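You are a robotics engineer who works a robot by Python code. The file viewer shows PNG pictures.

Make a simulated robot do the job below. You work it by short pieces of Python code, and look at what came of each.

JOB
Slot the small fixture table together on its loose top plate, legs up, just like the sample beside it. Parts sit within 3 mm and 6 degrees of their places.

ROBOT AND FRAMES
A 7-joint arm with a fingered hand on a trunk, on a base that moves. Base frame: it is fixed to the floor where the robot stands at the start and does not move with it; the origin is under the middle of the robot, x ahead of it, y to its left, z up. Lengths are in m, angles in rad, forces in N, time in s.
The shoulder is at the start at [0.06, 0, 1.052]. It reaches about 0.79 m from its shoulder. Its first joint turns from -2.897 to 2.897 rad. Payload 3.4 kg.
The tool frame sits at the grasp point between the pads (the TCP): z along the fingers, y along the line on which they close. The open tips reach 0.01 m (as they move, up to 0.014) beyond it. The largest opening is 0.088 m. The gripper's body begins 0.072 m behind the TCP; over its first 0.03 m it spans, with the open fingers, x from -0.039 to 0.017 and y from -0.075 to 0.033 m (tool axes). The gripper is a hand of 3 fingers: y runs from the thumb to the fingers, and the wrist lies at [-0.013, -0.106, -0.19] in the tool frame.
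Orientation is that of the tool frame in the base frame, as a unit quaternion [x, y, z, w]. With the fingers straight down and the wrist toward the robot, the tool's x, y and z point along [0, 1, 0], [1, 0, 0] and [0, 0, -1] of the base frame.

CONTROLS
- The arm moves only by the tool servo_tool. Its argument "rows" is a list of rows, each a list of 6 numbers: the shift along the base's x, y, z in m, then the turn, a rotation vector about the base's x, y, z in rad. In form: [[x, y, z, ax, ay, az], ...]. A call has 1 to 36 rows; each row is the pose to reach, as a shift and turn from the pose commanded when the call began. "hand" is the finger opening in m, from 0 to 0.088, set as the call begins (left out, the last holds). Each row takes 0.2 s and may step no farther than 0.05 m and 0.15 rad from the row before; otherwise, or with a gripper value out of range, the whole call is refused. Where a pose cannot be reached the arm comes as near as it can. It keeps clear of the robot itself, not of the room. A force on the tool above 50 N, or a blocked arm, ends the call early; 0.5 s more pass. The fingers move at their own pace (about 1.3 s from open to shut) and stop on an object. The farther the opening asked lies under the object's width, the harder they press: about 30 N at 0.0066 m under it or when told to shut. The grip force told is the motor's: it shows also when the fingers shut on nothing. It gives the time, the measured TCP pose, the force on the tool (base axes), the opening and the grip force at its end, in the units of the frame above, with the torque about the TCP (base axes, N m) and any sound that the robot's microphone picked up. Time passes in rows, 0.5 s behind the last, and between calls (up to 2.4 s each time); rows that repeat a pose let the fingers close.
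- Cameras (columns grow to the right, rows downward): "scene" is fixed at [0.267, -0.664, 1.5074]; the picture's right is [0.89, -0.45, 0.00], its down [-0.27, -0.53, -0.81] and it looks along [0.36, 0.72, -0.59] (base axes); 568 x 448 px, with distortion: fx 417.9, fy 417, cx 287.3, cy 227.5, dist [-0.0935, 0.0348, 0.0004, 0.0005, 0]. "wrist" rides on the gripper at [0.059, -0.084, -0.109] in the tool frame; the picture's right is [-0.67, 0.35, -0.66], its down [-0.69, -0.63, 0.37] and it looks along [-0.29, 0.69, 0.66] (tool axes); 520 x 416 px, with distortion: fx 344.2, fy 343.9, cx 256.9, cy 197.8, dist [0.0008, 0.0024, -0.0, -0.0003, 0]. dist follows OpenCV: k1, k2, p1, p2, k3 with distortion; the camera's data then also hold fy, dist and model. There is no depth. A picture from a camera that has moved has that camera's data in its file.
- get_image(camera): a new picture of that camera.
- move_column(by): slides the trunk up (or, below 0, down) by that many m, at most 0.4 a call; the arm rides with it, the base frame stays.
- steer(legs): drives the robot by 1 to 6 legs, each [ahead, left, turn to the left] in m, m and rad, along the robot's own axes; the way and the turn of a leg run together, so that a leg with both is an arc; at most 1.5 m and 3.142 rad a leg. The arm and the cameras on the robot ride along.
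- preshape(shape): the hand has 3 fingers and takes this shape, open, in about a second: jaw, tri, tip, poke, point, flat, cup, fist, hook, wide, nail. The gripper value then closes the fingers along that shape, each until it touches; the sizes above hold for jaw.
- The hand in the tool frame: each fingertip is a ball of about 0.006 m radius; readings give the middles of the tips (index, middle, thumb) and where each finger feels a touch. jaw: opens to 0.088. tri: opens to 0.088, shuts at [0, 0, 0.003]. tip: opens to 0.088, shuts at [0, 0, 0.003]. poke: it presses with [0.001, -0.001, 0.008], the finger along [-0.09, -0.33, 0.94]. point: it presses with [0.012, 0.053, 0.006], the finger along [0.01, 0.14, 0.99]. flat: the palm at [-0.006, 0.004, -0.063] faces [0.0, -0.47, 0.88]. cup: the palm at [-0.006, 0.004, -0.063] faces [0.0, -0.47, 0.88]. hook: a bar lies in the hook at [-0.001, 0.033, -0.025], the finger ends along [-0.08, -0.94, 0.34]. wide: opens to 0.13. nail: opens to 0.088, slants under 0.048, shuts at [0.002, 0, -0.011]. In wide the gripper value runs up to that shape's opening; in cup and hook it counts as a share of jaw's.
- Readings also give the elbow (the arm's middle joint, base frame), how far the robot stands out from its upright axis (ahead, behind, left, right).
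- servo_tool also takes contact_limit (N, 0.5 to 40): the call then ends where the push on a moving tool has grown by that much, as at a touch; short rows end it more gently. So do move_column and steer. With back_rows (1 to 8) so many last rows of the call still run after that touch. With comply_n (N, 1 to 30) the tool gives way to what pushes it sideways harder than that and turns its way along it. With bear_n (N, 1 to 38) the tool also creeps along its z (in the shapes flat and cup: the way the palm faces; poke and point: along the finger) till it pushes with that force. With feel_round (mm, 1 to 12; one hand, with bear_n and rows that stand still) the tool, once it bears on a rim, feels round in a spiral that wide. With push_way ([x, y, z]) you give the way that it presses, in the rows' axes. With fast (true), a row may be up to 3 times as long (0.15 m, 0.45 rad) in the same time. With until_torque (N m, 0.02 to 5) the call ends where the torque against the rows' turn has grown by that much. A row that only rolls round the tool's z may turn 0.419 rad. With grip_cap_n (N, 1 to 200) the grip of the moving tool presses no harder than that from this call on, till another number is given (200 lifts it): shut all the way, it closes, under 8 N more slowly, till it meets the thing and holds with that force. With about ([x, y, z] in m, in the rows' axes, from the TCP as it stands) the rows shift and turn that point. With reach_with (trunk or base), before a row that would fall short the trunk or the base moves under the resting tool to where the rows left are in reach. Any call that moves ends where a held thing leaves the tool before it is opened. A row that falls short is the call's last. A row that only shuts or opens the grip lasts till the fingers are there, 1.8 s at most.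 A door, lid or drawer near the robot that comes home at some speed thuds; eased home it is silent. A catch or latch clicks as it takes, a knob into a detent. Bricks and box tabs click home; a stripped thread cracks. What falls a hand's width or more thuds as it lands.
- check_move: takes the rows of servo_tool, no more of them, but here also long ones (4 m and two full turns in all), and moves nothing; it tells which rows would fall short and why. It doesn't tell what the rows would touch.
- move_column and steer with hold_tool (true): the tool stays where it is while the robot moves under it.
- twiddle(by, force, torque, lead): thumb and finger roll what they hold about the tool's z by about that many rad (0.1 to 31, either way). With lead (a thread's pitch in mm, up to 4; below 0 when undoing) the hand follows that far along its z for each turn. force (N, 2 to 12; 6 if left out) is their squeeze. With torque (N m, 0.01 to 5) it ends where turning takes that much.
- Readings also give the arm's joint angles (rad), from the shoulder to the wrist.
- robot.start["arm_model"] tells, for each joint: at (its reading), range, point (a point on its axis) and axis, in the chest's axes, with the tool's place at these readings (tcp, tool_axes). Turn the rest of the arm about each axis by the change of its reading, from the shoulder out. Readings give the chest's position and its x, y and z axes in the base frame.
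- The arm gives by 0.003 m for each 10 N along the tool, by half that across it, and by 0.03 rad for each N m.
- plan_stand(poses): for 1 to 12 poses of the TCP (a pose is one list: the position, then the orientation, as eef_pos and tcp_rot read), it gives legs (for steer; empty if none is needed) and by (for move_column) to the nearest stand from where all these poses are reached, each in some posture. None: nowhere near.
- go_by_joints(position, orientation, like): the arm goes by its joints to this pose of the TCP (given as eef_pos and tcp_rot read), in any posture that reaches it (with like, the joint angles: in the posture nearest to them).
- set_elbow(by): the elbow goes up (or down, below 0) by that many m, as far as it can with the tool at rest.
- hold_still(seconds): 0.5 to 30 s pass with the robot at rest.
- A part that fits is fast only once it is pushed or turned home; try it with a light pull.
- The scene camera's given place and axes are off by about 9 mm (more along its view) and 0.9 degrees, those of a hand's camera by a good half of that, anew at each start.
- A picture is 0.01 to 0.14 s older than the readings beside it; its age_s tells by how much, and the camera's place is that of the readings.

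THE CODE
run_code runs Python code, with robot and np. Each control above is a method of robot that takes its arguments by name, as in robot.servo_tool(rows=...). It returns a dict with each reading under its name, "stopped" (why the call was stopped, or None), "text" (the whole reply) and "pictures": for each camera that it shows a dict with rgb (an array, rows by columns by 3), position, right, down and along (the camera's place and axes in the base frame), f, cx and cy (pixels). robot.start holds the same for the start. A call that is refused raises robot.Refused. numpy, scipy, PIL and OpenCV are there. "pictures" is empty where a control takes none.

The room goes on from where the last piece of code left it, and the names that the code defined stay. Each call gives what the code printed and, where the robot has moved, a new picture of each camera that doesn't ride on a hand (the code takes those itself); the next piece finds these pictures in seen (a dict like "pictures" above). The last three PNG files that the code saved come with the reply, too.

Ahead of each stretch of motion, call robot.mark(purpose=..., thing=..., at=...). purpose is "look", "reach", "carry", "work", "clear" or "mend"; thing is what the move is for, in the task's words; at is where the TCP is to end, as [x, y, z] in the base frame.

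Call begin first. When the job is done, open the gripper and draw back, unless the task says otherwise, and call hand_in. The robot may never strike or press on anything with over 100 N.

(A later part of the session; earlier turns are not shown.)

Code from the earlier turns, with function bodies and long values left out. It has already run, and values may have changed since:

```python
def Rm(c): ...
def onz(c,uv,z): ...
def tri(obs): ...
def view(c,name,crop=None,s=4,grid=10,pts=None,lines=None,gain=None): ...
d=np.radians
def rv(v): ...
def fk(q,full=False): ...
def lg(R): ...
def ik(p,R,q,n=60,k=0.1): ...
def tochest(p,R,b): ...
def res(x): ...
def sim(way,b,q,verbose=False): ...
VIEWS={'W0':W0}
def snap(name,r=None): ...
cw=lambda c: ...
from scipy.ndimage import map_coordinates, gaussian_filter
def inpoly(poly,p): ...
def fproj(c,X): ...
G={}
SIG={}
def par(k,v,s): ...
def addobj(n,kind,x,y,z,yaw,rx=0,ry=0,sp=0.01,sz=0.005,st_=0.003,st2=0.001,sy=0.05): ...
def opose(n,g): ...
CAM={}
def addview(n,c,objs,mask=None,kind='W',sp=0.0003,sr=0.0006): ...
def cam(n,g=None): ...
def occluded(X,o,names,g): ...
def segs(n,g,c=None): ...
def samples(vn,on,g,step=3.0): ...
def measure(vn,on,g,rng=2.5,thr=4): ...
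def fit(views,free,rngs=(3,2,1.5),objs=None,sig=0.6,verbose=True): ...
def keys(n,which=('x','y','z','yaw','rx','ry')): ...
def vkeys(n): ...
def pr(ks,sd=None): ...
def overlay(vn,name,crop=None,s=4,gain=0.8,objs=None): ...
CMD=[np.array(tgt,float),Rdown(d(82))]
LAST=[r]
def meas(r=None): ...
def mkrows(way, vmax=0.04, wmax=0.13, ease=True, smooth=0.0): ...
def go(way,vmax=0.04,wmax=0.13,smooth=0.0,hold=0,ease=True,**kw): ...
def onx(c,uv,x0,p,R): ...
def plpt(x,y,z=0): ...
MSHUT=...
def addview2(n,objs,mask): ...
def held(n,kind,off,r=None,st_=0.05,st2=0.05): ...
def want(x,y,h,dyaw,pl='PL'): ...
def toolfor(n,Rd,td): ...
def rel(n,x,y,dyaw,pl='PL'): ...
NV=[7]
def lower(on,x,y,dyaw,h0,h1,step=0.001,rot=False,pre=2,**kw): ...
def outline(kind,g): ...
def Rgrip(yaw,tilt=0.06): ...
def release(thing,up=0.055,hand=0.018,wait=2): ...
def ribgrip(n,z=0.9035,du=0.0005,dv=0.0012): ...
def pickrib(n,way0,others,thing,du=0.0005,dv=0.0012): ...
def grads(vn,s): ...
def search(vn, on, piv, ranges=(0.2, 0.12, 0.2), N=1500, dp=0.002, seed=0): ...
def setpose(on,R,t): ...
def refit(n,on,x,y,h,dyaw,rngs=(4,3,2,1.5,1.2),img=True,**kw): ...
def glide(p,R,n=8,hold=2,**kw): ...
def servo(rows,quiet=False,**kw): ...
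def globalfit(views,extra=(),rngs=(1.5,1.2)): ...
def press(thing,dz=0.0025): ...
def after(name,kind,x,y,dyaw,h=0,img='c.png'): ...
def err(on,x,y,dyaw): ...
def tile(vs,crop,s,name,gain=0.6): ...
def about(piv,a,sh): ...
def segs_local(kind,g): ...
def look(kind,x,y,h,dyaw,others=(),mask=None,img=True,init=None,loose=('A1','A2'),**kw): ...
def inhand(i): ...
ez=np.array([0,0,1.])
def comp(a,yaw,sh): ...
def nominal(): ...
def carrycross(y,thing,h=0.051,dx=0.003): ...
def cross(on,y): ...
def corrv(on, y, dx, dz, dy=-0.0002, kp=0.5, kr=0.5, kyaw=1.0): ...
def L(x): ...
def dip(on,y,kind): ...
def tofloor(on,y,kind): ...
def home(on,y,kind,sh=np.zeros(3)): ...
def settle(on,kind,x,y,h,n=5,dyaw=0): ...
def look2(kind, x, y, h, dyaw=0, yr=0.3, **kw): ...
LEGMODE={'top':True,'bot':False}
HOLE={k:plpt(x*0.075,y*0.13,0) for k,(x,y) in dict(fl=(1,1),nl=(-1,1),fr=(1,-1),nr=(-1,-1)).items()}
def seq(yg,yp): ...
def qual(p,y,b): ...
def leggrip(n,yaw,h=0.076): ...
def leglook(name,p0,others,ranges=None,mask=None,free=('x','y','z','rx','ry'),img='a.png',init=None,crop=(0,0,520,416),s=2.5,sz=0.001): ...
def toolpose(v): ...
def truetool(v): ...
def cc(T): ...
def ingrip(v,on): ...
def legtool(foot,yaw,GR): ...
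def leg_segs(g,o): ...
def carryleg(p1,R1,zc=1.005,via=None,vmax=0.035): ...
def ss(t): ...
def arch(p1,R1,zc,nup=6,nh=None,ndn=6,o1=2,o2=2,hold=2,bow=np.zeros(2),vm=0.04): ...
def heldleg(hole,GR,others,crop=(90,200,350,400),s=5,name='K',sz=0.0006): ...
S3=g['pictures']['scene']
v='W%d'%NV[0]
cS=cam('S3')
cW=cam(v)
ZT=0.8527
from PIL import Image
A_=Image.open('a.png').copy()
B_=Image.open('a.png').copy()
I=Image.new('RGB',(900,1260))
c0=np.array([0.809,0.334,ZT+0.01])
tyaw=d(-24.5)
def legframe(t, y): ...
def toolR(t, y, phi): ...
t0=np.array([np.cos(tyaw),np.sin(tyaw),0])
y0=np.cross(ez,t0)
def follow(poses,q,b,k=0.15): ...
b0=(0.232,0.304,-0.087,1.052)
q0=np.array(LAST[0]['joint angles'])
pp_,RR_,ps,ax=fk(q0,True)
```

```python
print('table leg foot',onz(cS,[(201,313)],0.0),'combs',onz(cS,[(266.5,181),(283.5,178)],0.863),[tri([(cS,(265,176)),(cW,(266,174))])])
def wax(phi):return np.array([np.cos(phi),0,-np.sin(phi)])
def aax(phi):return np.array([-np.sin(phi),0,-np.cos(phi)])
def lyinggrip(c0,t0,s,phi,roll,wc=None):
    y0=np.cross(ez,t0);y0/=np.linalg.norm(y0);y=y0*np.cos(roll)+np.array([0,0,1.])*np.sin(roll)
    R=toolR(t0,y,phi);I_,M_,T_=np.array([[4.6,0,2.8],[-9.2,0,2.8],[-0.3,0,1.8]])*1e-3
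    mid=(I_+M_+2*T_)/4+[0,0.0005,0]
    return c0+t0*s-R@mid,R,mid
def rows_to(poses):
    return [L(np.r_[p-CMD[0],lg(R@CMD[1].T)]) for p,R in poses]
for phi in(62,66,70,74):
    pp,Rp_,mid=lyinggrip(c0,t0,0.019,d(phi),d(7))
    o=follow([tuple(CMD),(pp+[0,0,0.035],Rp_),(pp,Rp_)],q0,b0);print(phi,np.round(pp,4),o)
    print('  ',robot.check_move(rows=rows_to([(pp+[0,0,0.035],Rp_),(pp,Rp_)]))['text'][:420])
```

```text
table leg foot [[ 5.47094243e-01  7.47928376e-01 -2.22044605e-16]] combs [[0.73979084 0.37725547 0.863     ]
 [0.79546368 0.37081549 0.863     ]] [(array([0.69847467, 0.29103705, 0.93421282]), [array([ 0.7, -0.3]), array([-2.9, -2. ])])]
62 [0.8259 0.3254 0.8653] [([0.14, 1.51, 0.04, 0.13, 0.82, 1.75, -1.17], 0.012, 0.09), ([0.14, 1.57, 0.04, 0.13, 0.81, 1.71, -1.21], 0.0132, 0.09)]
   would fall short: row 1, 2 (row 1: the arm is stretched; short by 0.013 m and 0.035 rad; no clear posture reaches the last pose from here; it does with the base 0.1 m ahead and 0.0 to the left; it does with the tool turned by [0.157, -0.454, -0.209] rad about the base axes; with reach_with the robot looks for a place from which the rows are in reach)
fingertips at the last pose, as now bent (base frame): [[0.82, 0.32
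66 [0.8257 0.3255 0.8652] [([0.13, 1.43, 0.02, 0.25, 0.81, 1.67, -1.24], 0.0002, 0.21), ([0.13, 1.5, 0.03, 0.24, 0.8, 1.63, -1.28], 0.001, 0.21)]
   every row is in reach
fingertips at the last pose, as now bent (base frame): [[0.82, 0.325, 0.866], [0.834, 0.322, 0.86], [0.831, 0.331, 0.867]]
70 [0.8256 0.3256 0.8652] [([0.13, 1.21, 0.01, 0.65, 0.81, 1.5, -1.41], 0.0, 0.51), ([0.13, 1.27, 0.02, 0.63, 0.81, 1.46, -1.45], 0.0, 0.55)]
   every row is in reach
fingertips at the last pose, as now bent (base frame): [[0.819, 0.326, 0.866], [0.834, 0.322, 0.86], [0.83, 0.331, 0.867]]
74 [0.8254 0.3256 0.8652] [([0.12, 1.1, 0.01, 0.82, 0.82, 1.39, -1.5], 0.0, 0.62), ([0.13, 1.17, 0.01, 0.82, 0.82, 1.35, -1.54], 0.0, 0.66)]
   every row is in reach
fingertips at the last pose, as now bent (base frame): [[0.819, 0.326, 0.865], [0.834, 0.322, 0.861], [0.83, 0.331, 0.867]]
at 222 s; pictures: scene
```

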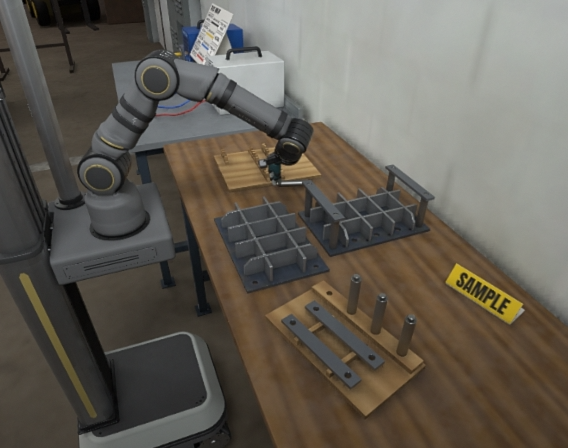

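```python
phi=d(70);pp,Rp_,mid=lyinggrip(c0,t0,0.019,phi,d(7))
# spheres of the hand in the tool frame
HS=np.array([[4.6,16,2.8,6.5],[-9.2,16,2.8,6.5],[-0.3,-16,1.8,6.5],[6,22,-12,8],[-10,22,-12,8],[0,-27,-8,9],[8,30,-28,9],[-12,30,-28,9],[0,-36,-30,11],[10,26,-55,11],[-13,26,-55,11],[0,-32,-52,19],[-11,0,-72,30],[-11,-45,-87,30],[-11,-50,-120,36],[62,-92,-117,20],[35,-85,-125,18],[-13,-80,-150,45],[-13,-106,-190,58]])*1e-3
def boxd(P,c,h,yaw):
    q=np.abs((P-c)@rv([0,0,yaw]))-h;return np.linalg.norm(np.maximum(q,0),axis=-1)+np.minimum(q.max(-1),0)
OBS={'table':(np.array([0.9,0.1,ZT-0.02]),np.array([0.44,1,0.02]),-0.1),
 'ribsL':(plpt(0,0,0.022),np.array([0.043,0.14,0.022]),G['PL.yaw']),'ribsC':(plpt(0,0,0.022),np.array([0.09,0.102,0.022]),G['PL.yaw']),
 'sbar':(np.array([0.757,0.089,0.905]),np.array([0.014,0.096,0.052]),-0.095),'sribs':(np.array([0.886,0.077,0.88]),np.array([0.14,0.09,0.022]),-0.095),
 'rack':(np.array([0.782,0.49,ZT+0.005]),np.array([0.15,0.13,0.005]),-0.124),'combs':(np.array([0.782,0.49,ZT+0.02]),np.array([0.04,0.122,0.02]),-0.124),'comb3':(np.array([0.66,0.55,ZT+0.02]),np.array([0.012,0.09,0.02]),-0.124)}
def clear(poses,extra=None,skip=()):
    S_=HS if extra is None else np.r_[HS,extra];out={}
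    for i,(p,R) in enumerate(poses):
        P=p+S_[:,:3]@R.T
        for k,(c,h,y) in OBS.items():
            if k in skip:continue
            dd=boxd(P,c,h,y)-S_[:,3];j=dd.argmin()
            if k not in out or dd[j]*1e3<out[k][0]:out[k]=(round(float(dd[j])*1e3,1),i,int(j))
    return out
print('pick',clear([(pp,Rp_)]))
for yw in(0,-15,-30,-45):
    Rq=toolR(np.array([0,0,1.]),np.array([np.cos(d(yw)),np.sin(d(yw)),0]),phi);pq=HOLE['fl']+[0,0,0.064]-Rq@mid
    seqp=[(pp+[0,0,0.035],Rp_),(pp,Rp_),(pp+[-0.01,-0.01,0.05],Rp_),(pq+[0.02,0.03,0.05],Rq),(pq,Rq)]
    print(yw,follow([tuple(CMD)]+seqp,q0,b0)[-2:],clear([(pq,Rq)]))
    print('  ',robot.check_move(rows=rows_to(seqp))['text'][:320])
```

```text
pick {'table': (2.2, 0, 1), 'ribsL': (105.4, 0, 15), 'ribsC': (83.1, 0, 15), 'sbar': (32.5, 0, 17), 'sribs': (52.6, 0, 17), 'rack': (5.0, 0, 0), 'combs': (23.5, 0, 0), 'comb3': (197.0, 0, 0)}
0 [([-1.63, 1.22, -1.4, 2.08, -0.26, 0.4, 0.36], 0.0, 0.46), ([-1.61, 1.36, -1.31, 2.19, -0.21, 0.26, 0.48], 0.0, 0.37)] {'table': (31.3, 0, 15), 'ribsL': (13.6, 0, 5), 'ribsC': (26.9, 0, 2), 'sbar': (47.4, 0, 1), 'sribs': (59.2, 0, 0), 'rack': (25.7, 0, 15), 'combs': (75.4, 0, 12), 'comb3': (70.4, 0, 18)}
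   every row is in reach
fingertips at the last pose, as now bent (base frame): [[0.697, 0.232, 0.917], [0.699, 0.227, 0.932], [0.707, 0.232, 0.925]]
-15 [([-1.43, 1.1, -1.24, 1.83, -0.42, 0.79, 0.52], 0.0, 0.64), ([-1.42, 1.2, -1.19, 1.96, -0.41, 0.64, 0.64], 0.0, 0.61)] {'table': (31.3, 0, 15), 'ribsL': (14.8, 0, 5), 'ribsC': (24.0, 0, 0), 'sbar': (45.5, 0, 1), 'sribs': (56.3, 0, 0), 'rack': (21.3, 0, 15), 'combs': (60.6, 0, 14), 'comb3': (54.1, 0, 18)}
   every row is in reach
fingertips at the last pose, as now bent (base frame): [[0.698, 0.233, 0.917], [0.698, 0.227, 0.932], [0.708, 0.23, 0.925]]
-30 [([-1.2, 1.1, -1.11, 1.56, -0.39, 1.13, 0.54], 0.0, 0.64), ([-1.21, 1.17, -1.07, 1.7, -0.38, 0.99, 0.65], 0.0, 0.87)] {'table': (31.3, 0, 15), 'ribsL': (18.2, 0, 5), 'ribsC': (20.5, 0, 0), 'sbar': (41.8, 0, 4), 'sribs': (54.1, 0, 3), 'rack': (21.3, 0, 15), 'combs': (23.5, 0, 15), 'comb3': (54.1, 0, 15)}
   every row is in reach
fingertips at the last pose, as now bent (base frame): [[0.699, 0.233, 0.917], [0.698, 0.227, 0.932], [0.708, 0.228, 0.925]]
-45 [([-0.98, 1.18, -1.03, 1.25, -0.32, 1.45, 0.53], 0.0, 0.56), ([-1.01, 1.23, -1.01, 1.42, -0.3, 1.3, 0.63], 0.0, 0.64)] {'table': (31.3, 0, 15), 'ribsL': (21.2, 0, 2), 'ribsC': (17.5, 0, 0), 'sbar': (32.8, 0, 7), 'sribs': (47.4, 0, 6), 'rack': (21.3, 0, 15), 'combs': (-8.7, 0, 15), 'comb3': (79.0, 0, 15)}
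   every row is in reach
fingertips at the last pose, as now bent (base frame): [[0.7, 0.233, 0.917], [0.698, 0.228, 0.932], [0.707, 0.226, 0.925]]
at 222 s; pictures: scene
```

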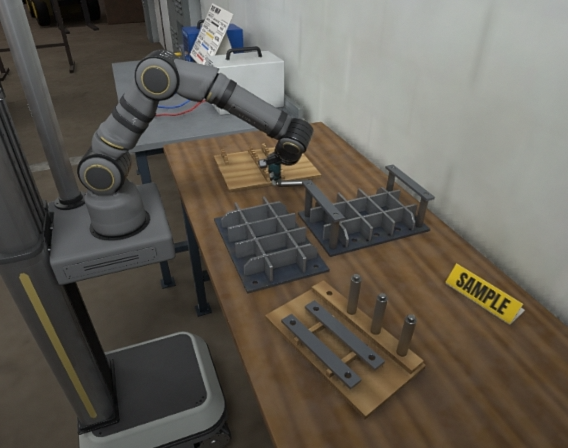

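```python
robot.mark(purpose='mend',thing='fallen leg',at=list(map(float,pp)))
pre=pp+[0,0,0.033]
rows=arch(pre,Rp_,CMD[0][2]+0.001,nup=1,o1=1,nh=10,ndn=7,o2=6,hold=2)
Z=np.array(rows);print(len(rows),clear([(CMD[0]+z[:3],rv(z[3:])@CMD[1]) for z in Z]))
r=servo(rows,hand=0.028);print(r['joint angles'],r['fingertips'])
v='W%d'%NV[0];NV[0]+=1;snap(v,r)
addobj('KF','leg',*(c0-t0*0.045),tyaw,rx=0,ry=np.pi/2,sp=0.005,sz=0.0003,st_=1e-4,st2=1e-3,sy=0.08)
addview2(v,['KF','PL'],None);overlay(v,'a.png',(0,0,520,416),2.5)
```

```text
13 {'table': (35.2, 10, 1), 'ribsL': (44.7, 0, 0), 'ribsC': (35.6, 0, 2), 'sbar': (31.1, 3, 8), 'sribs': (63.8, 2, 5), 'rack': (28.3, 12, 1), 'combs': (24.2, 10, 0), 'comb3': (192.2, 5, 0)}
stop:  | t 225.1 pos [0.8262, 0.3257, 0.898] err mm [ 0.6  0.1 -0.2] mrad [-2.  -4.9  0.1] F [-0.26, -0.11, -0.26] T [0.02, 0.0, 0.0] open 0.0267 grip 0.1
[0.126, 1.213, -0.009, 0.641, 0.831, 1.501, -1.421] [[0.0047, 0.0201, 0.0031], [-0.0084, 0.0197, 0.0032], [0.0001, -0.0197, 0.0032]]
at 225 s; pictures: scene, a.png
```

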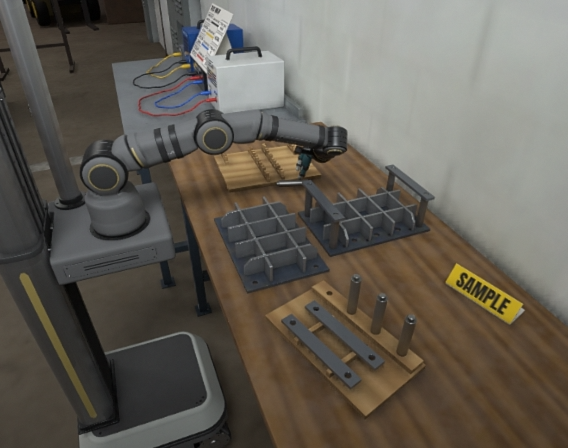

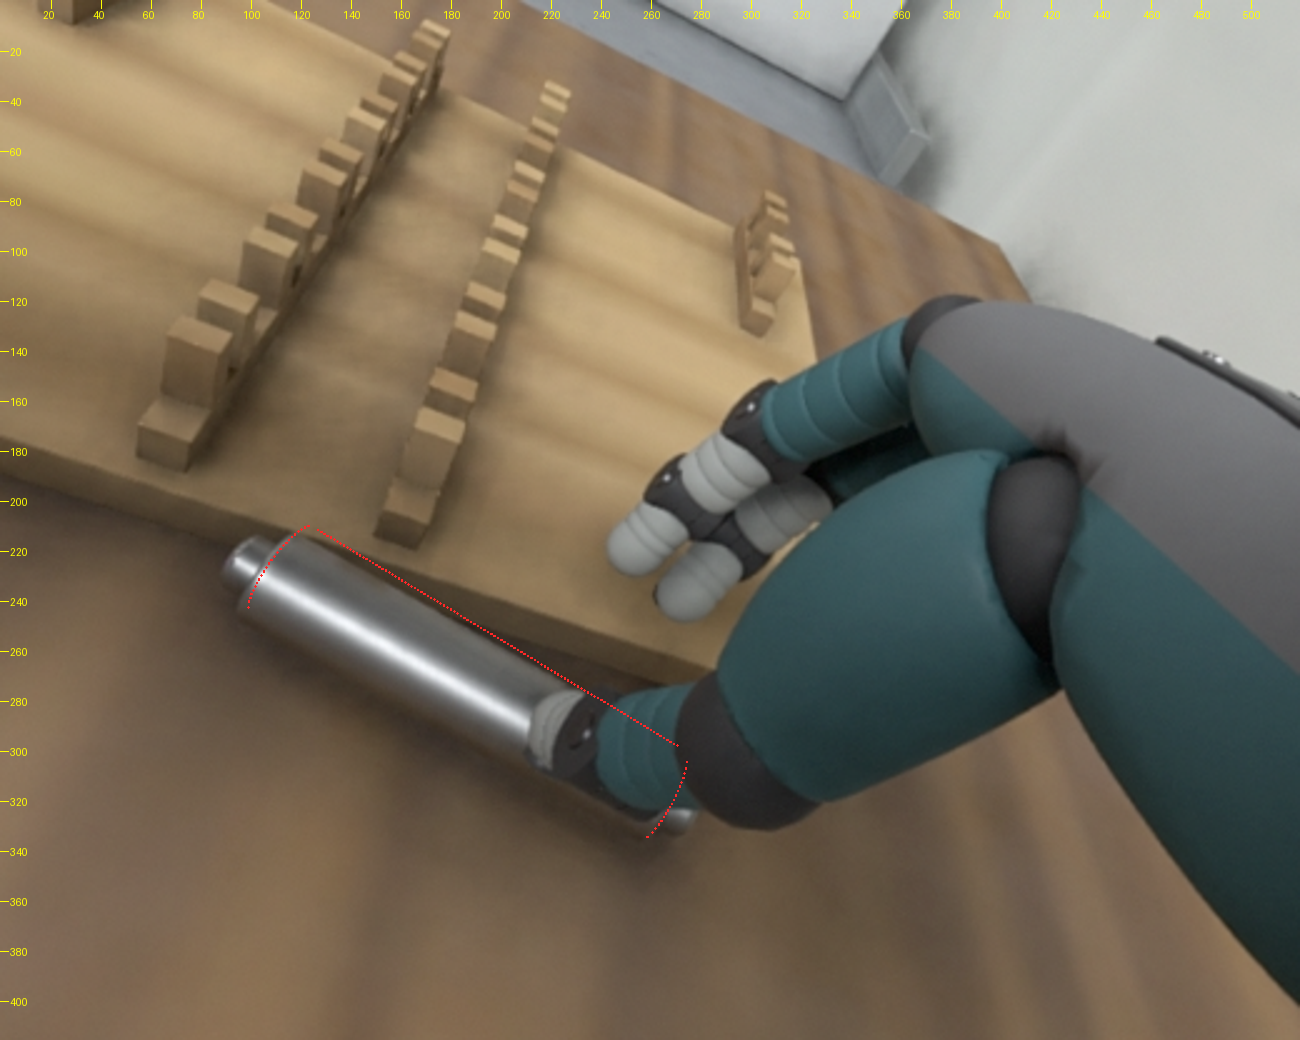

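```python
M28=[[(206,300),(210,278),(228,270),(280,268),(287,250),(268,250),(256,242),(238,228),(238,212),(262,182),(296,150),(362,122),(380,113),(520,140),(520,405),(424,281),(330,325),(305,338),(280,330),(255,333),(222,314)]]
CAM[v]['objs']=['KF'];CAM[v]['mask']=M28;CAM['S3']['objs']=['KF'];CAM['S3']['mask']=[[(268,160),(281,160),(278,187),(268,187)],[(300,175),(315,175),(315,190),(300,190)]]
LEGMODE['top']=False
fr=keys('KF',('x','y','z','yaw'))
sd=fit([v,'S3'],fr,rngs=(4,3,2,1.5,1.2));pr(fr);print({k:round(x*1e3,1) for k,x in sd.items()})
Rk,tk=opose('KF',G);t0=Rk[:,2];c0=tk+t0*0.045;print(c0,t0)
c=cam(v)
def ring(P,t,r_):
    u=np.cross(t,[0,0,1.]);u/=np.linalg.norm(u);w=np.cross(t,u);th=np.linspace(0,2*np.pi,25);return P+r_*(np.outer(np.cos(th),u)+np.outer(np.sin(th),w))
lines=[fproj(c,ring(tk+t0*s,t0,r_)) for s,r_ in((0,0.0095),(-0.0065,0.0045),(0.09,0.0095),(0.0965,0.0045))]
view(VIEWS[v],'a.png',(75,195,295,350),5.5,lines=lines,gain=0.7)
print('rack edge',onz(c,[(130,212),(200,234),(280,263)],0.863),onz(c,[(200,248),(260,268)],ZT))
view(VIEWS['W89'],'b.png',(210,235,330,370),8,gain=0.7)
```

```text
W92/KF:47,0.06 S3/KF:12,0.73
KF.x=765.97, KF.y=349.94, KF.z=862.68, KF.yaw=-391.76
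{'KF.x': np.float64(0.2), 'KF.y': np.float64(0.3), 'KF.z': np.float64(0.3), 'KF.yaw': np.float64(6.4)}
[0.80755717 0.3327623  0.86267817] [ 9.24237381e-01 -3.81818365e-01  6.12323400e-17]
rack edge [[0.77537194 0.36394389 0.863     ]
 [0.81393848 0.35943508 0.863     ]
 [0.8637151  0.35078831 0.863     ]] [[0.81749683 0.35768405 0.8527    ]
 [0.85558821 0.35188457 0.8527    ]]
at 225 s; pictures: a.png, b.png
```

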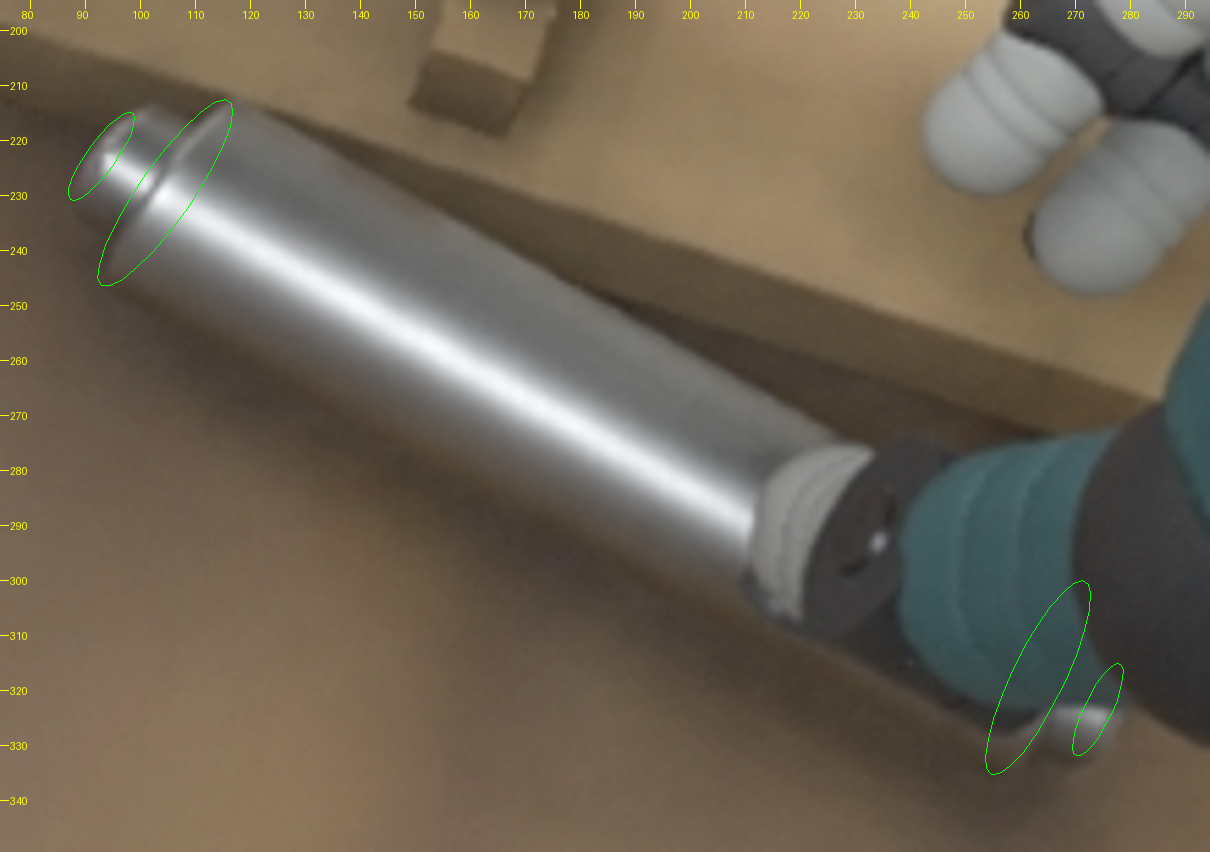

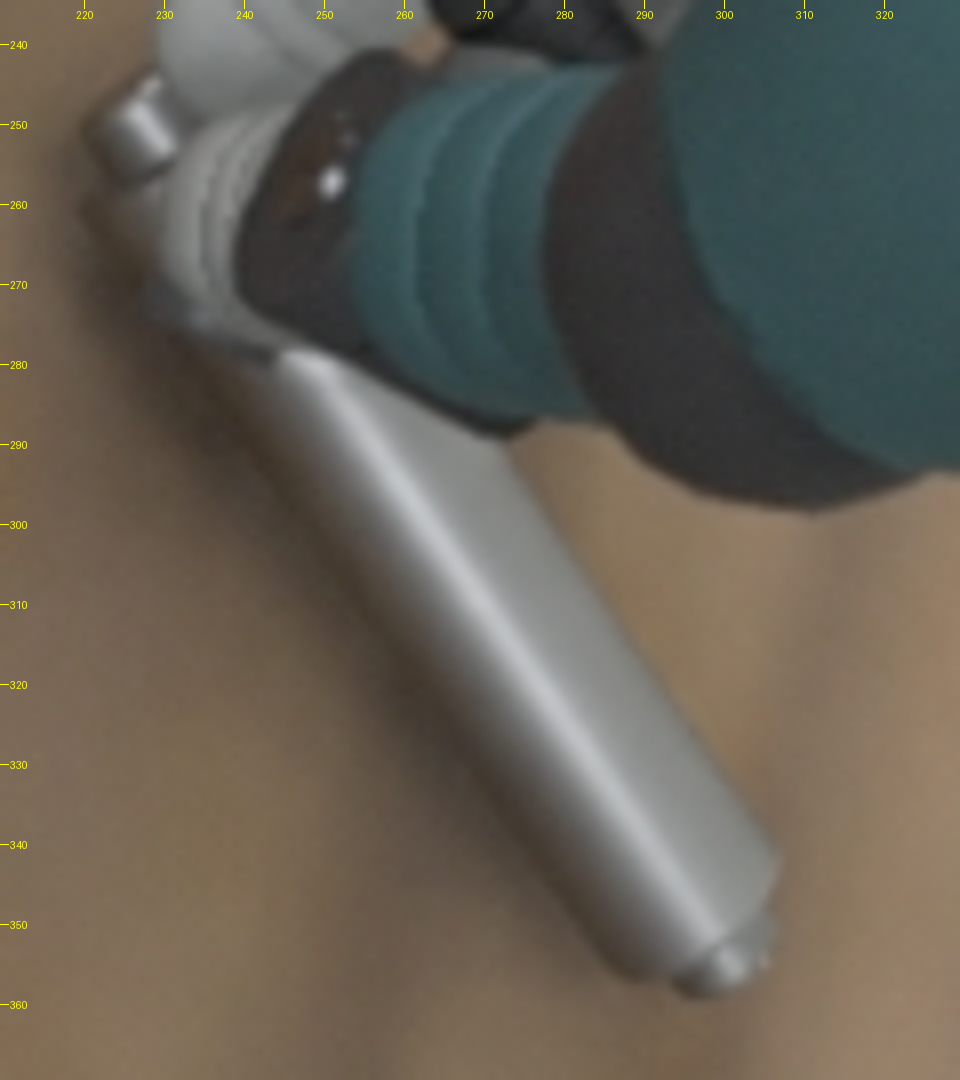

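```python
pp,Rp_,mid=lyinggrip(c0,t0,0.019,phi,d(7));pp=pp+[0,0,0.0003];print(pp-CMD[0],lg(Rp_@CMD[1].T))
robot.mark(purpose='mend',thing='fallen leg',at=list(map(float,pp)))
vv=np.r_[pp-CMD[0],lg(Rp_@CMD[1].T)]
rows=[L(np.r_[vv[:2]*min(1,f*2.5),vv[2]*f,vv[3:]*min(1,f*2.5)]) for f in(0.1,0.28,0.5,0.7,0.85,0.95,1,1,1)]
r=servo(rows,contact_limit=4)
def lyinglook(crop=(90,160,330,330)):
    v='W%d'%NV[0];NV[0]+=1;snap(v,LAST[0]);addview2(v,['KF'],M28)
    fit([v],vkeys(v),rngs=(5,3,2,1.5,1.2));pr(vkeys(v))
    pt,Rt=truetool(v);pm,Rm_=meas();print('tool true-meas',np.round((pt-pm)*1e3,1))
    Rk,tk=opose('KF',G);T=np.array(LAST[0]['fingertips'])@Rt.T+pt-tk;t=Rk[:,2];y=np.cross([0,0,1.],t)
    print('tips along,across,up',np.round(np.c_[T@t,T@y,T[:,2]]*1e3,1).tolist());overlay(v,'a.png',crop,5);return v
v=lyinglook()
```

```text
[-0.00115104 -0.000639   -0.03272183] [4.55761855e-17 1.13459750e-16 3.58427456e-02]
stop:  | t 227.3 pos [0.8237, 0.3258, 0.8648] err mm [-0.7  0.9 -0.7] mrad [ 0.9  3.4 -2. ] F [-0.14, 0.14, 0.03] T [0.01, 0.01, 0.01] open 0.0267 grip 0.2
W93/KF:48,0.17
vW93.0=-0.11, vW93.1=0.24, vW93.2=0.03, vW93.3=-1.12, vW93.4=-0.54, vW93.5=-0.46
tool true-meas [0.2 1.1 0.2]
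tips along,across,up [[56.9, 21.0, 3.5], [69.1, 21.1, -1.1], [61.1, -18.3, -3.1]]
at 227 s; pictures: scene, a.png
```

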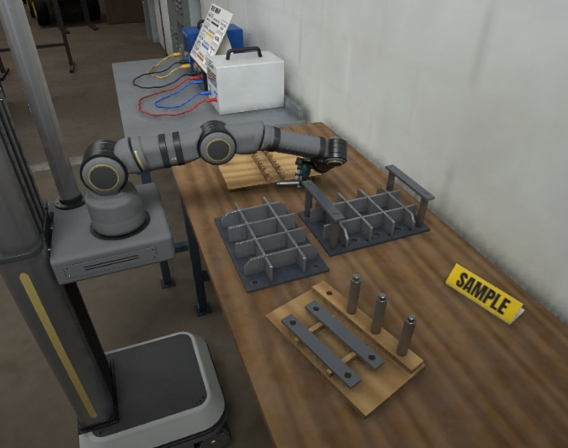

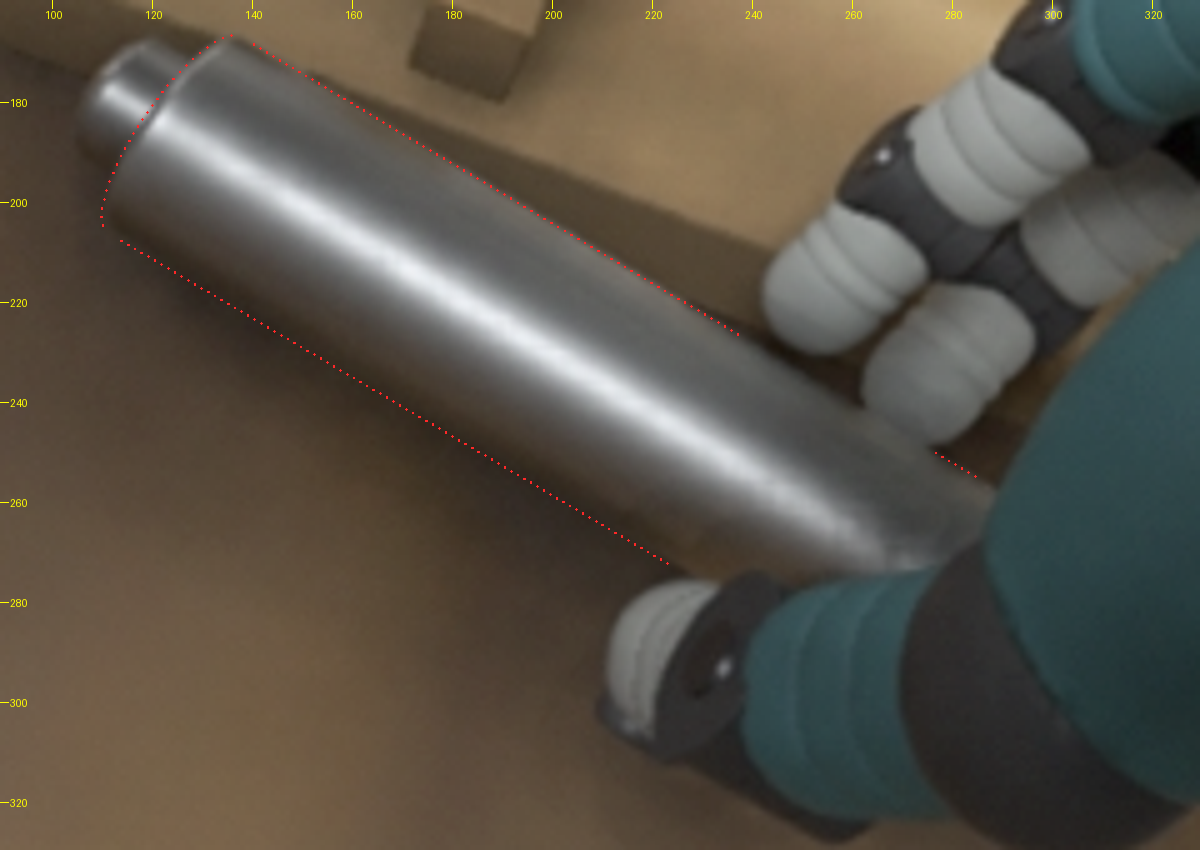

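```python
r=servo([[0]*6]*2,hand=0.0,grip_cap_n=11)
print(r['fingertips'])
v='W%d'%NV[0];NV[0]+=1;snap(v,r);addview2(v,['KF'],MSHUT+[[(212,262),(240,250),(300,250),(300,320),(212,310)]])
for k in vkeys(v):G[k]=G[k.replace(v,'W93')]
KF0=opose('KF',G);SIG['KF.z']=(0.8627,0.001);SIG['KF.ry']=(np.pi/2,0.02)
for k in('x','y'):SIG['KF.'+k]=(G['KF.'+k],0.002)
fr=keys('KF',('x','y','z','yaw','ry'));sd=fit([v],fr,rngs=(5,3,2,1.5,1.2));pr(fr)
GR=ingrip(v,'KF');print(np.round(GR[0]*1e3,2),np.round(GR[1]*1e3),np.degrees(np.arctan2(-GR[1][0],-GR[1][2])))
overlay(v,'a.png',(90,160,330,330),5)
```

```text
stop:  | t 228.8 pos [0.8236, 0.3258, 0.8653] err mm [-0.8  0.9 -0.2] mrad [ 0.9  3.4 -2. ] F [0.09, 0.31, 0.47] T [0.0, 0.01, 0.01] open 0.0143 grip 11.0
{'touch': [[0.0031, 0.0095, 0.0049], [-0.0088, 0.0095, 0.0029], [-0.0001, -0.0096, 0.0035]]}
[[0.005, 0.0131, 0.0028], [-0.0084, 0.0139, 0.0033], [0.0003, -0.014, 0.002]]
W94/KF:53,0.13
KF.x=766.11, KF.y=349.95, KF.z=862.69, KF.yaw=-396.50, KF.ry=1568.56
[57.28 -1.11 23.91] [-937.   -4. -349.] 69.55242984905325
at 229 s; pictures: scene, a.png
```

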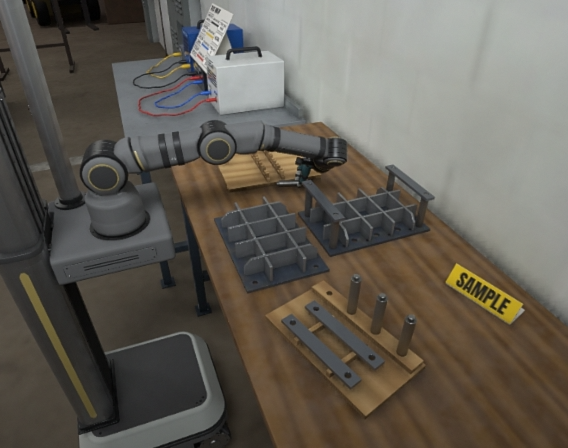

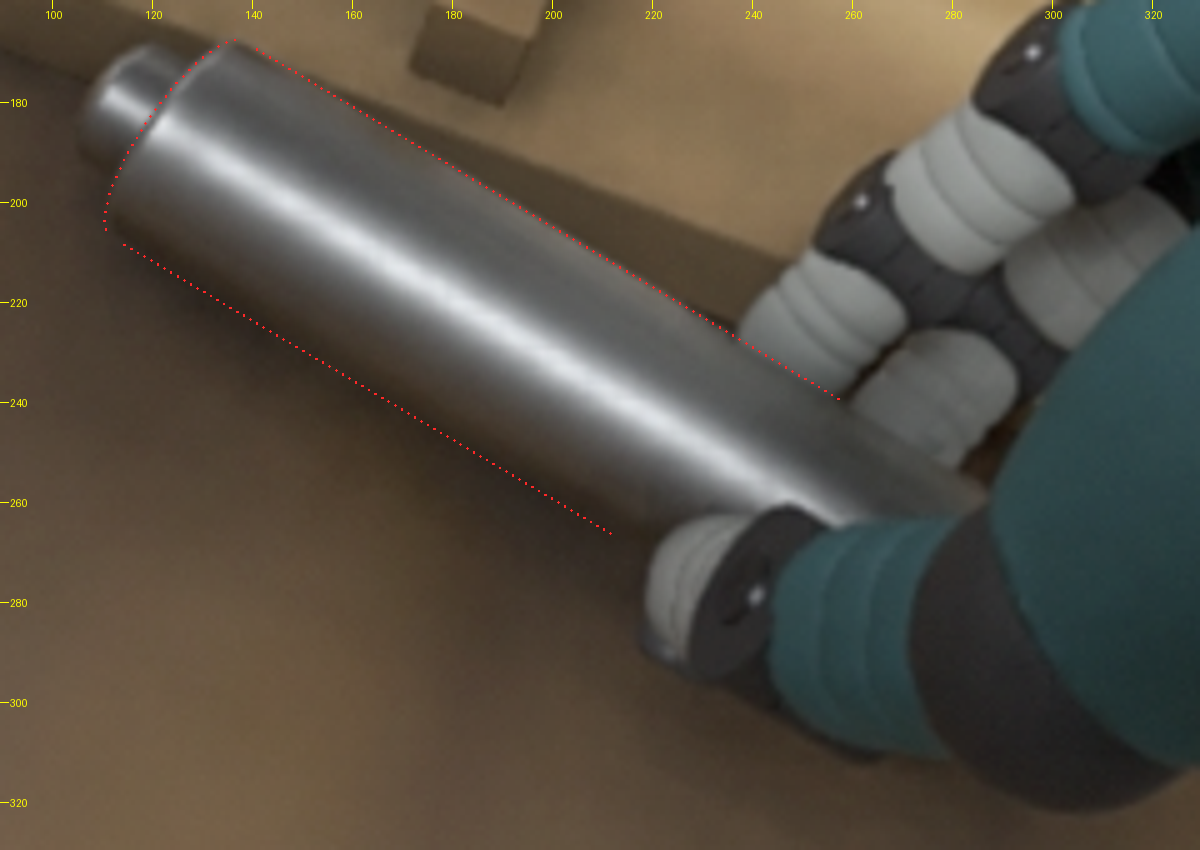

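```python
def edgeprof(vn,A,B,dzs,n=40):
    c=cam(vn);img=CAM[vn]['img'];f=np.linspace(0,1,n)[:,None];out=[]
    for dz in dzs:
        uv=fproj(c,A+(B-A)*f+[0,0,dz]);out.append([map_coordinates(img[...,k],[uv[:,1],uv[:,0]],order=1).mean() for k in range(3)])
    return np.array(out)
dzs=np.arange(0.002,-0.0121,-0.0005)
for vn,A,B in(('W84',plpt(0.05,-0.15,0),plpt(0.095,-0.15,0)),('W85',plpt(0.04,-0.15,0),plpt(0.095,-0.15,0)),('W83',np.array([0.7295,0.01,0.8587]),np.array([0.733,0.05,0.8587]))):
    P=edgeprof(vn,A,B,dzs);print(vn,' '.join('%.1f:%d/%d'%(z*1e3,p[0],p[2]) for z,p in zip(dzs,P)))
# free fit of the leg's height from the three wrist views and the scene view
G0=dict(G);S0_=dict(SIG)
for k in('x','y','z'):SIG['KF.'+k]=(G['KF.'+k],0.005)
SIG['KF.ry']=(np.pi/2,1e-3)
for k in vkeys('W93'):G[k]=0
fr=keys('KF',('x','y','z','yaw'))+vkeys('W92')+vkeys('W93');sd=fit(['W92','W93','S3'],fr,rngs=(2,1.5,1.2));pr(fr);print(sd['KF.z'])
for vn in('W92','W93'):
    c=cam(vn);Rk,tk=opose('KF',G);t=Rk[:,2];o=c['position']-tk;o-=t*(o@t);D=np.linalg.norm(o);o/=D;u=np.cross(t,o);u*=np.sign(u[2])
    ss_=np.arange(-0.013,0.0131,0.0005);img=CAM[vn]['img']
    P=[]
    for s in ss_:
        uv=fproj(c,tk+np.linspace(0.005,0.045,40)[:,None]*t+u*s);P.append(map_coordinates(img[...,0],[uv[:,1],uv[:,0]],order=1).mean())
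    print(vn,D,' '.join('%.1f:%d'%(s*1e3,p) for s,p in zip(ss_,P) if abs(s)>0.007))
```

```text
W84 2.0:56/63 1.5:54/61 1.0:52/58 0.5:50/55 0.0:48/52 -0.5:45/48 -1.0:43/45 -1.5:41/42 -2.0:40/39 -2.5:39/37 -3.0:38/35 -3.5:37/33 -4.0:37/32 -4.5:38/31 -5.0:39/31 -5.5:40/31 -6.0:41/31 -6.5:42/31 -7.0:43/31 -7.5:45/32 -8.0:46/32 -8.5:47/32 -9.0:48/32 -9.5:49/33 -10.0:50/33 -10.5:51/33 -11.0:52/33 -11.5:53/33 -12.0:53/33
W85 2.0:53/62 1.5:51/59 1.0:49/55 0.5:45/51 0.0:42/46 -0.5:39/42 -1.0:36/38 -1.5:34/35 -2.0:32/32 -2.5:31/30 -3.0:31/28 -3.5:31/27 -4.0:31/26 -4.5:32/26 -5.0:32/26 -5.5:33/26 -6.0:34/26 -6.5:36/26 -7.0:37/26 -7.5:38/26 -8.0:40/27 -8.5:41/27 -9.0:42/27 -9.5:43/27 -10.0:44/27 -10.5:44/27 -11.0:45/27 -11.5:45/27 -12.0:46/27
W83 2.0:41/50 1.5:41/49 1.0:40/47 0.5:39/45 0.0:37/41 -0.5:34/37 -1.0:32/33 -1.5:31/31 -2.0:31/30 -2.5:32/29 -3.0:32/28 -3.5:32/28 -4.0:32/27 -4.5:32/26 -5.0:32/26 -5.5:33/25 -6.0:34/25 -6.5:37/26 -7.0:42/29 -7.5:48/33 -8.0:56/38 -8.5:62/42 -9.0:66/44 -9.5:68/45 -10.0:69/45 -10.5:70/46 -11.0:71/47 -11.5:72/49 -12.0:73/51
W92/KF:47,0.04 W93/KF:42,0.14 S3/KF:11,0.52
KF.x=766.05, KF.y=350.84, KF.z=861.85, KF.yaw=-395.46, vW92.0=-0.02, vW92.1=-0.02, vW92.2=-0.05, vW92.3=0.06, vW92.4=-0.11, vW92.5=0.03, vW93.0=0.02, vW93.1=0.03, vW93.2=0.04, vW93.3=-0.15, vW93.4=0.10, vW93.5=-0.04
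0.0022213179580356404
W92 0.1804554355649753 -13.0:48 -12.5:46 -12.0:44 -11.5:43 -11.0:42 -10.5:42 -10.0:42 -9.5:44 -9.0:46 -8.5:49 -8.0:52 -7.5:55 7.0:77 7.5:79 8.0:80 8.5:80 9.0:79 9.5:75 10.0:62 10.5:47 11.0:44 11.5:48 12.0:54 12.5:59 13.0:64
W93 0.15351422002316079 -13.0:41 -12.5:39 -12.0:37 -11.5:35 -11.0:34 -10.5:33 -10.0:33 -9.5:35 -9.0:37 -8.5:40 -8.0:45 -7.5:48 7.0:74 7.5:77 8.0:80 8.5:82 9.0:83 9.5:83 10.0:76 10.5:65 11.0:65 11.5:69 12.0:73 12.5:77 13.0:81
at 229 s; pictures: none, as the robot has not moved
```

```python
G.update(G0);SIG.update(S0_)
ZT=0.8515
SIG['KF.z']=(ZT+0.01,0.0003);SIG['KF.ry']=(np.pi/2,1e-3)
for k in('x','y'):SIG['KF.'+k]=(G['KF.'+k],0.005)
for k in vkeys('W93'):G[k]=0
fr=keys('KF',('x','y','z','yaw'))+vkeys('W92')+vkeys('W93');fit(['W92','W93','S3'],fr,rngs=(2,1.5,1.2));pr(fr)
Rk,tk=opose('KF',G);t0=Rk[:,2];y0=np.cross([0,0,1.],t0)
vv=np.r_[np.array([0,0,-0.0019])-y0*0.0003,-t0*d(2.0)]
robot.mark(purpose='mend',thing='fallen leg',at=list(map(float,CMD[0]+vv[:3])))
r=servo([[0]*6]+[L(vv*f) for f in(0.3,0.7,1,1)],hand=0.024)
v=lyinglook()
```

```text
W92/KF:47,0.04 W93/KF:41,0.13 S3/KF:10,0.48
KF.x=766.07, KF.y=351.15, KF.z=861.50, KF.yaw=-395.24, vW92.0=-0.02, vW92.1=-0.03, vW92.2=-0.05, vW92.3=0.08, vW92.4=-0.12, vW92.5=0.04, vW93.0=0.02, vW93.1=0.04, vW93.2=0.04, vW93.3=-0.16, vW93.4=0.13, vW93.5=-0.04
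stop:  | t 230.8 pos [0.8245, 0.3247, 0.8648] err mm [0.2 0.1 1.2] mrad [ 2.3  2.1 -2.1] F [-0.1, -0.6, 1.0] T [0.04, -0.02, -0.01] open 0.022 grip 0.1
{'touch': [None, [-0.0104, 0.0307, 0.001], None]}
W95/KF:45,0.15
vW95.0=-0.16, vW95.1=0.21, vW95.2=-0.08, vW95.3=-0.95, vW95.4=-0.85, vW95.5=-0.44
tool true-meas [-1.1  0.9 -0.8]
tips along,across,up [[56.5, 17.1, 2.4], [69.6, 16.8, -3.5], [61.6, -20.7, -1.7]]
at 231 s; pictures: scene, a.png
```

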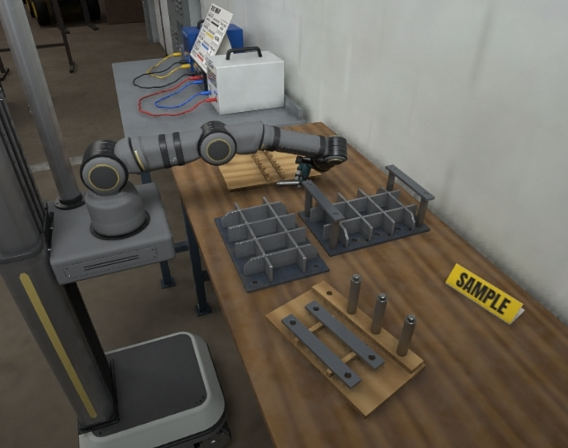

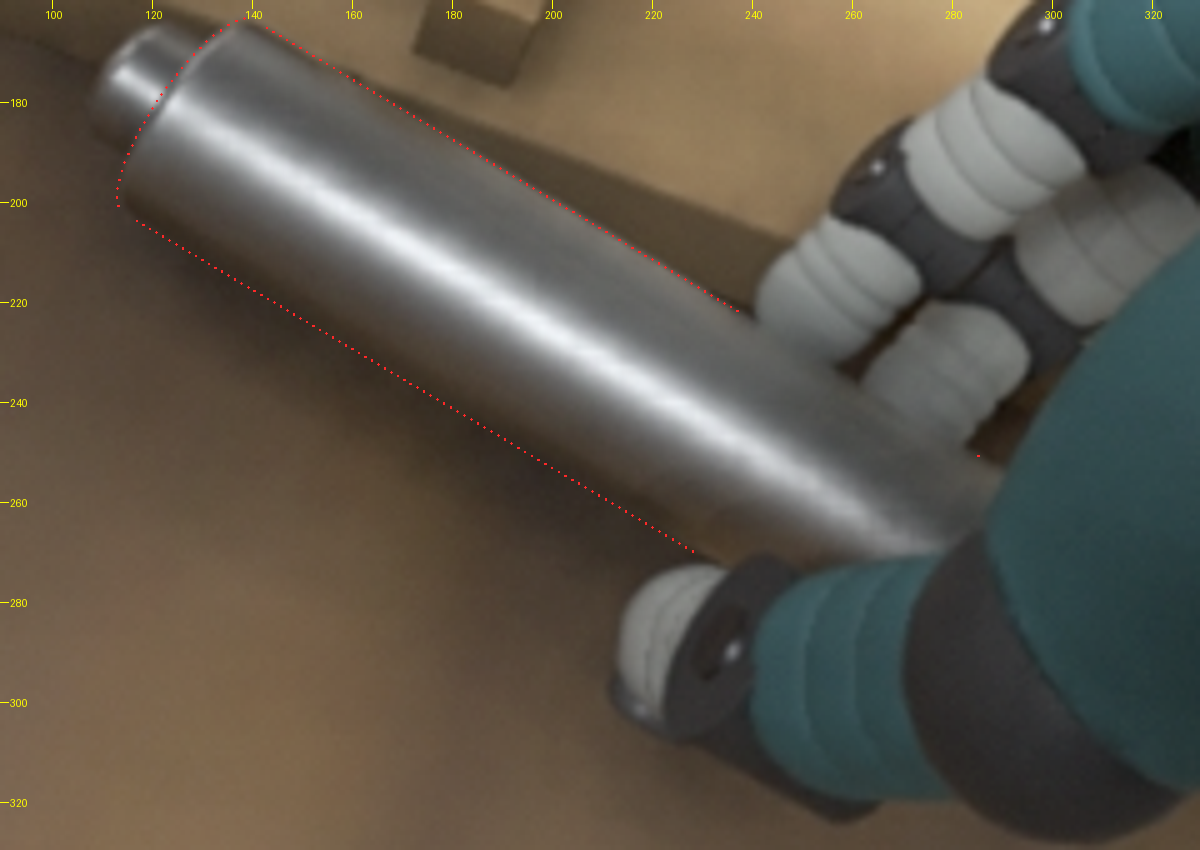

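```python
r=servo([[0]*6]*2,hand=0.0,grip_cap_n=11)
print(r['fingertips'])
vp=v;v='W%d'%NV[0];NV[0]+=1;snap(v,r);MOB=MSHUT+[[(212,258),(240,250),(300,250),(300,320),(212,310)]];addview2(v,['KF'],MOB)
for k in vkeys(v):G[k]=G[k.replace(v,vp)]
SIG['KF.z']=(ZT+0.01,0.0005);SIG['KF.ry']=(np.pi/2,0.02)
for k in('x','y'):SIG['KF.'+k]=(G['KF.'+k],0.002)
fr=keys('KF',('x','y','z','yaw','ry'));sd=fit([v],fr,rngs=(5,3,2,1.5,1.2));pr(fr)
GR=ingrip(v,'KF');ph=np.arctan2(-GR[1][0],-GR[1][2]);print(np.round(GR[0]*1e3,2),np.round(GR[1]*1e3),np.degrees(ph),'w axis',GR[0]@wax(ph)*1e3,'w touch',np.array(r['touch'])@wax(ph)*1e3,'w tips',np.array(r['fingertips'])@wax(ph)*1e3)
overlay(v,'a.png',(90,150,330,320),5)
```

```text
stop:  | t 232.0 pos [0.8243, 0.3248, 0.8627] err mm [ 0.   0.2 -0.9] mrad [ 1.1  6.3 -1.5] F [0.39, 0.21, 0.82] T [0.0, -0.01, -0.03] open 0.0149 grip 10.7
{'touch': [[0.0046, 0.0098, 0.0034], [-0.0091, 0.0093, 0.0032], [-0.0006, -0.0095, 0.0031]]}
[[0.0058, 0.0126, 0.003], [-0.0096, 0.0137, 0.0031], [0.0005, -0.0141, 0.0029]]
W96/KF:51,0.11
KF.x=764.66, KF.y=351.78, KF.z=861.55, KF.yaw=-414.21, KF.ry=1567.09
[58.42  0.86 23.99] [-935.  -18. -353.] 69.29773038889387 w axis -1.7869206350788174 w touch [-1.55430736 -6.21033437 -3.11194023] w tips [-0.75592107 -6.29354731 -2.53599113]
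at 232 s; pictures: scene, a.png
```

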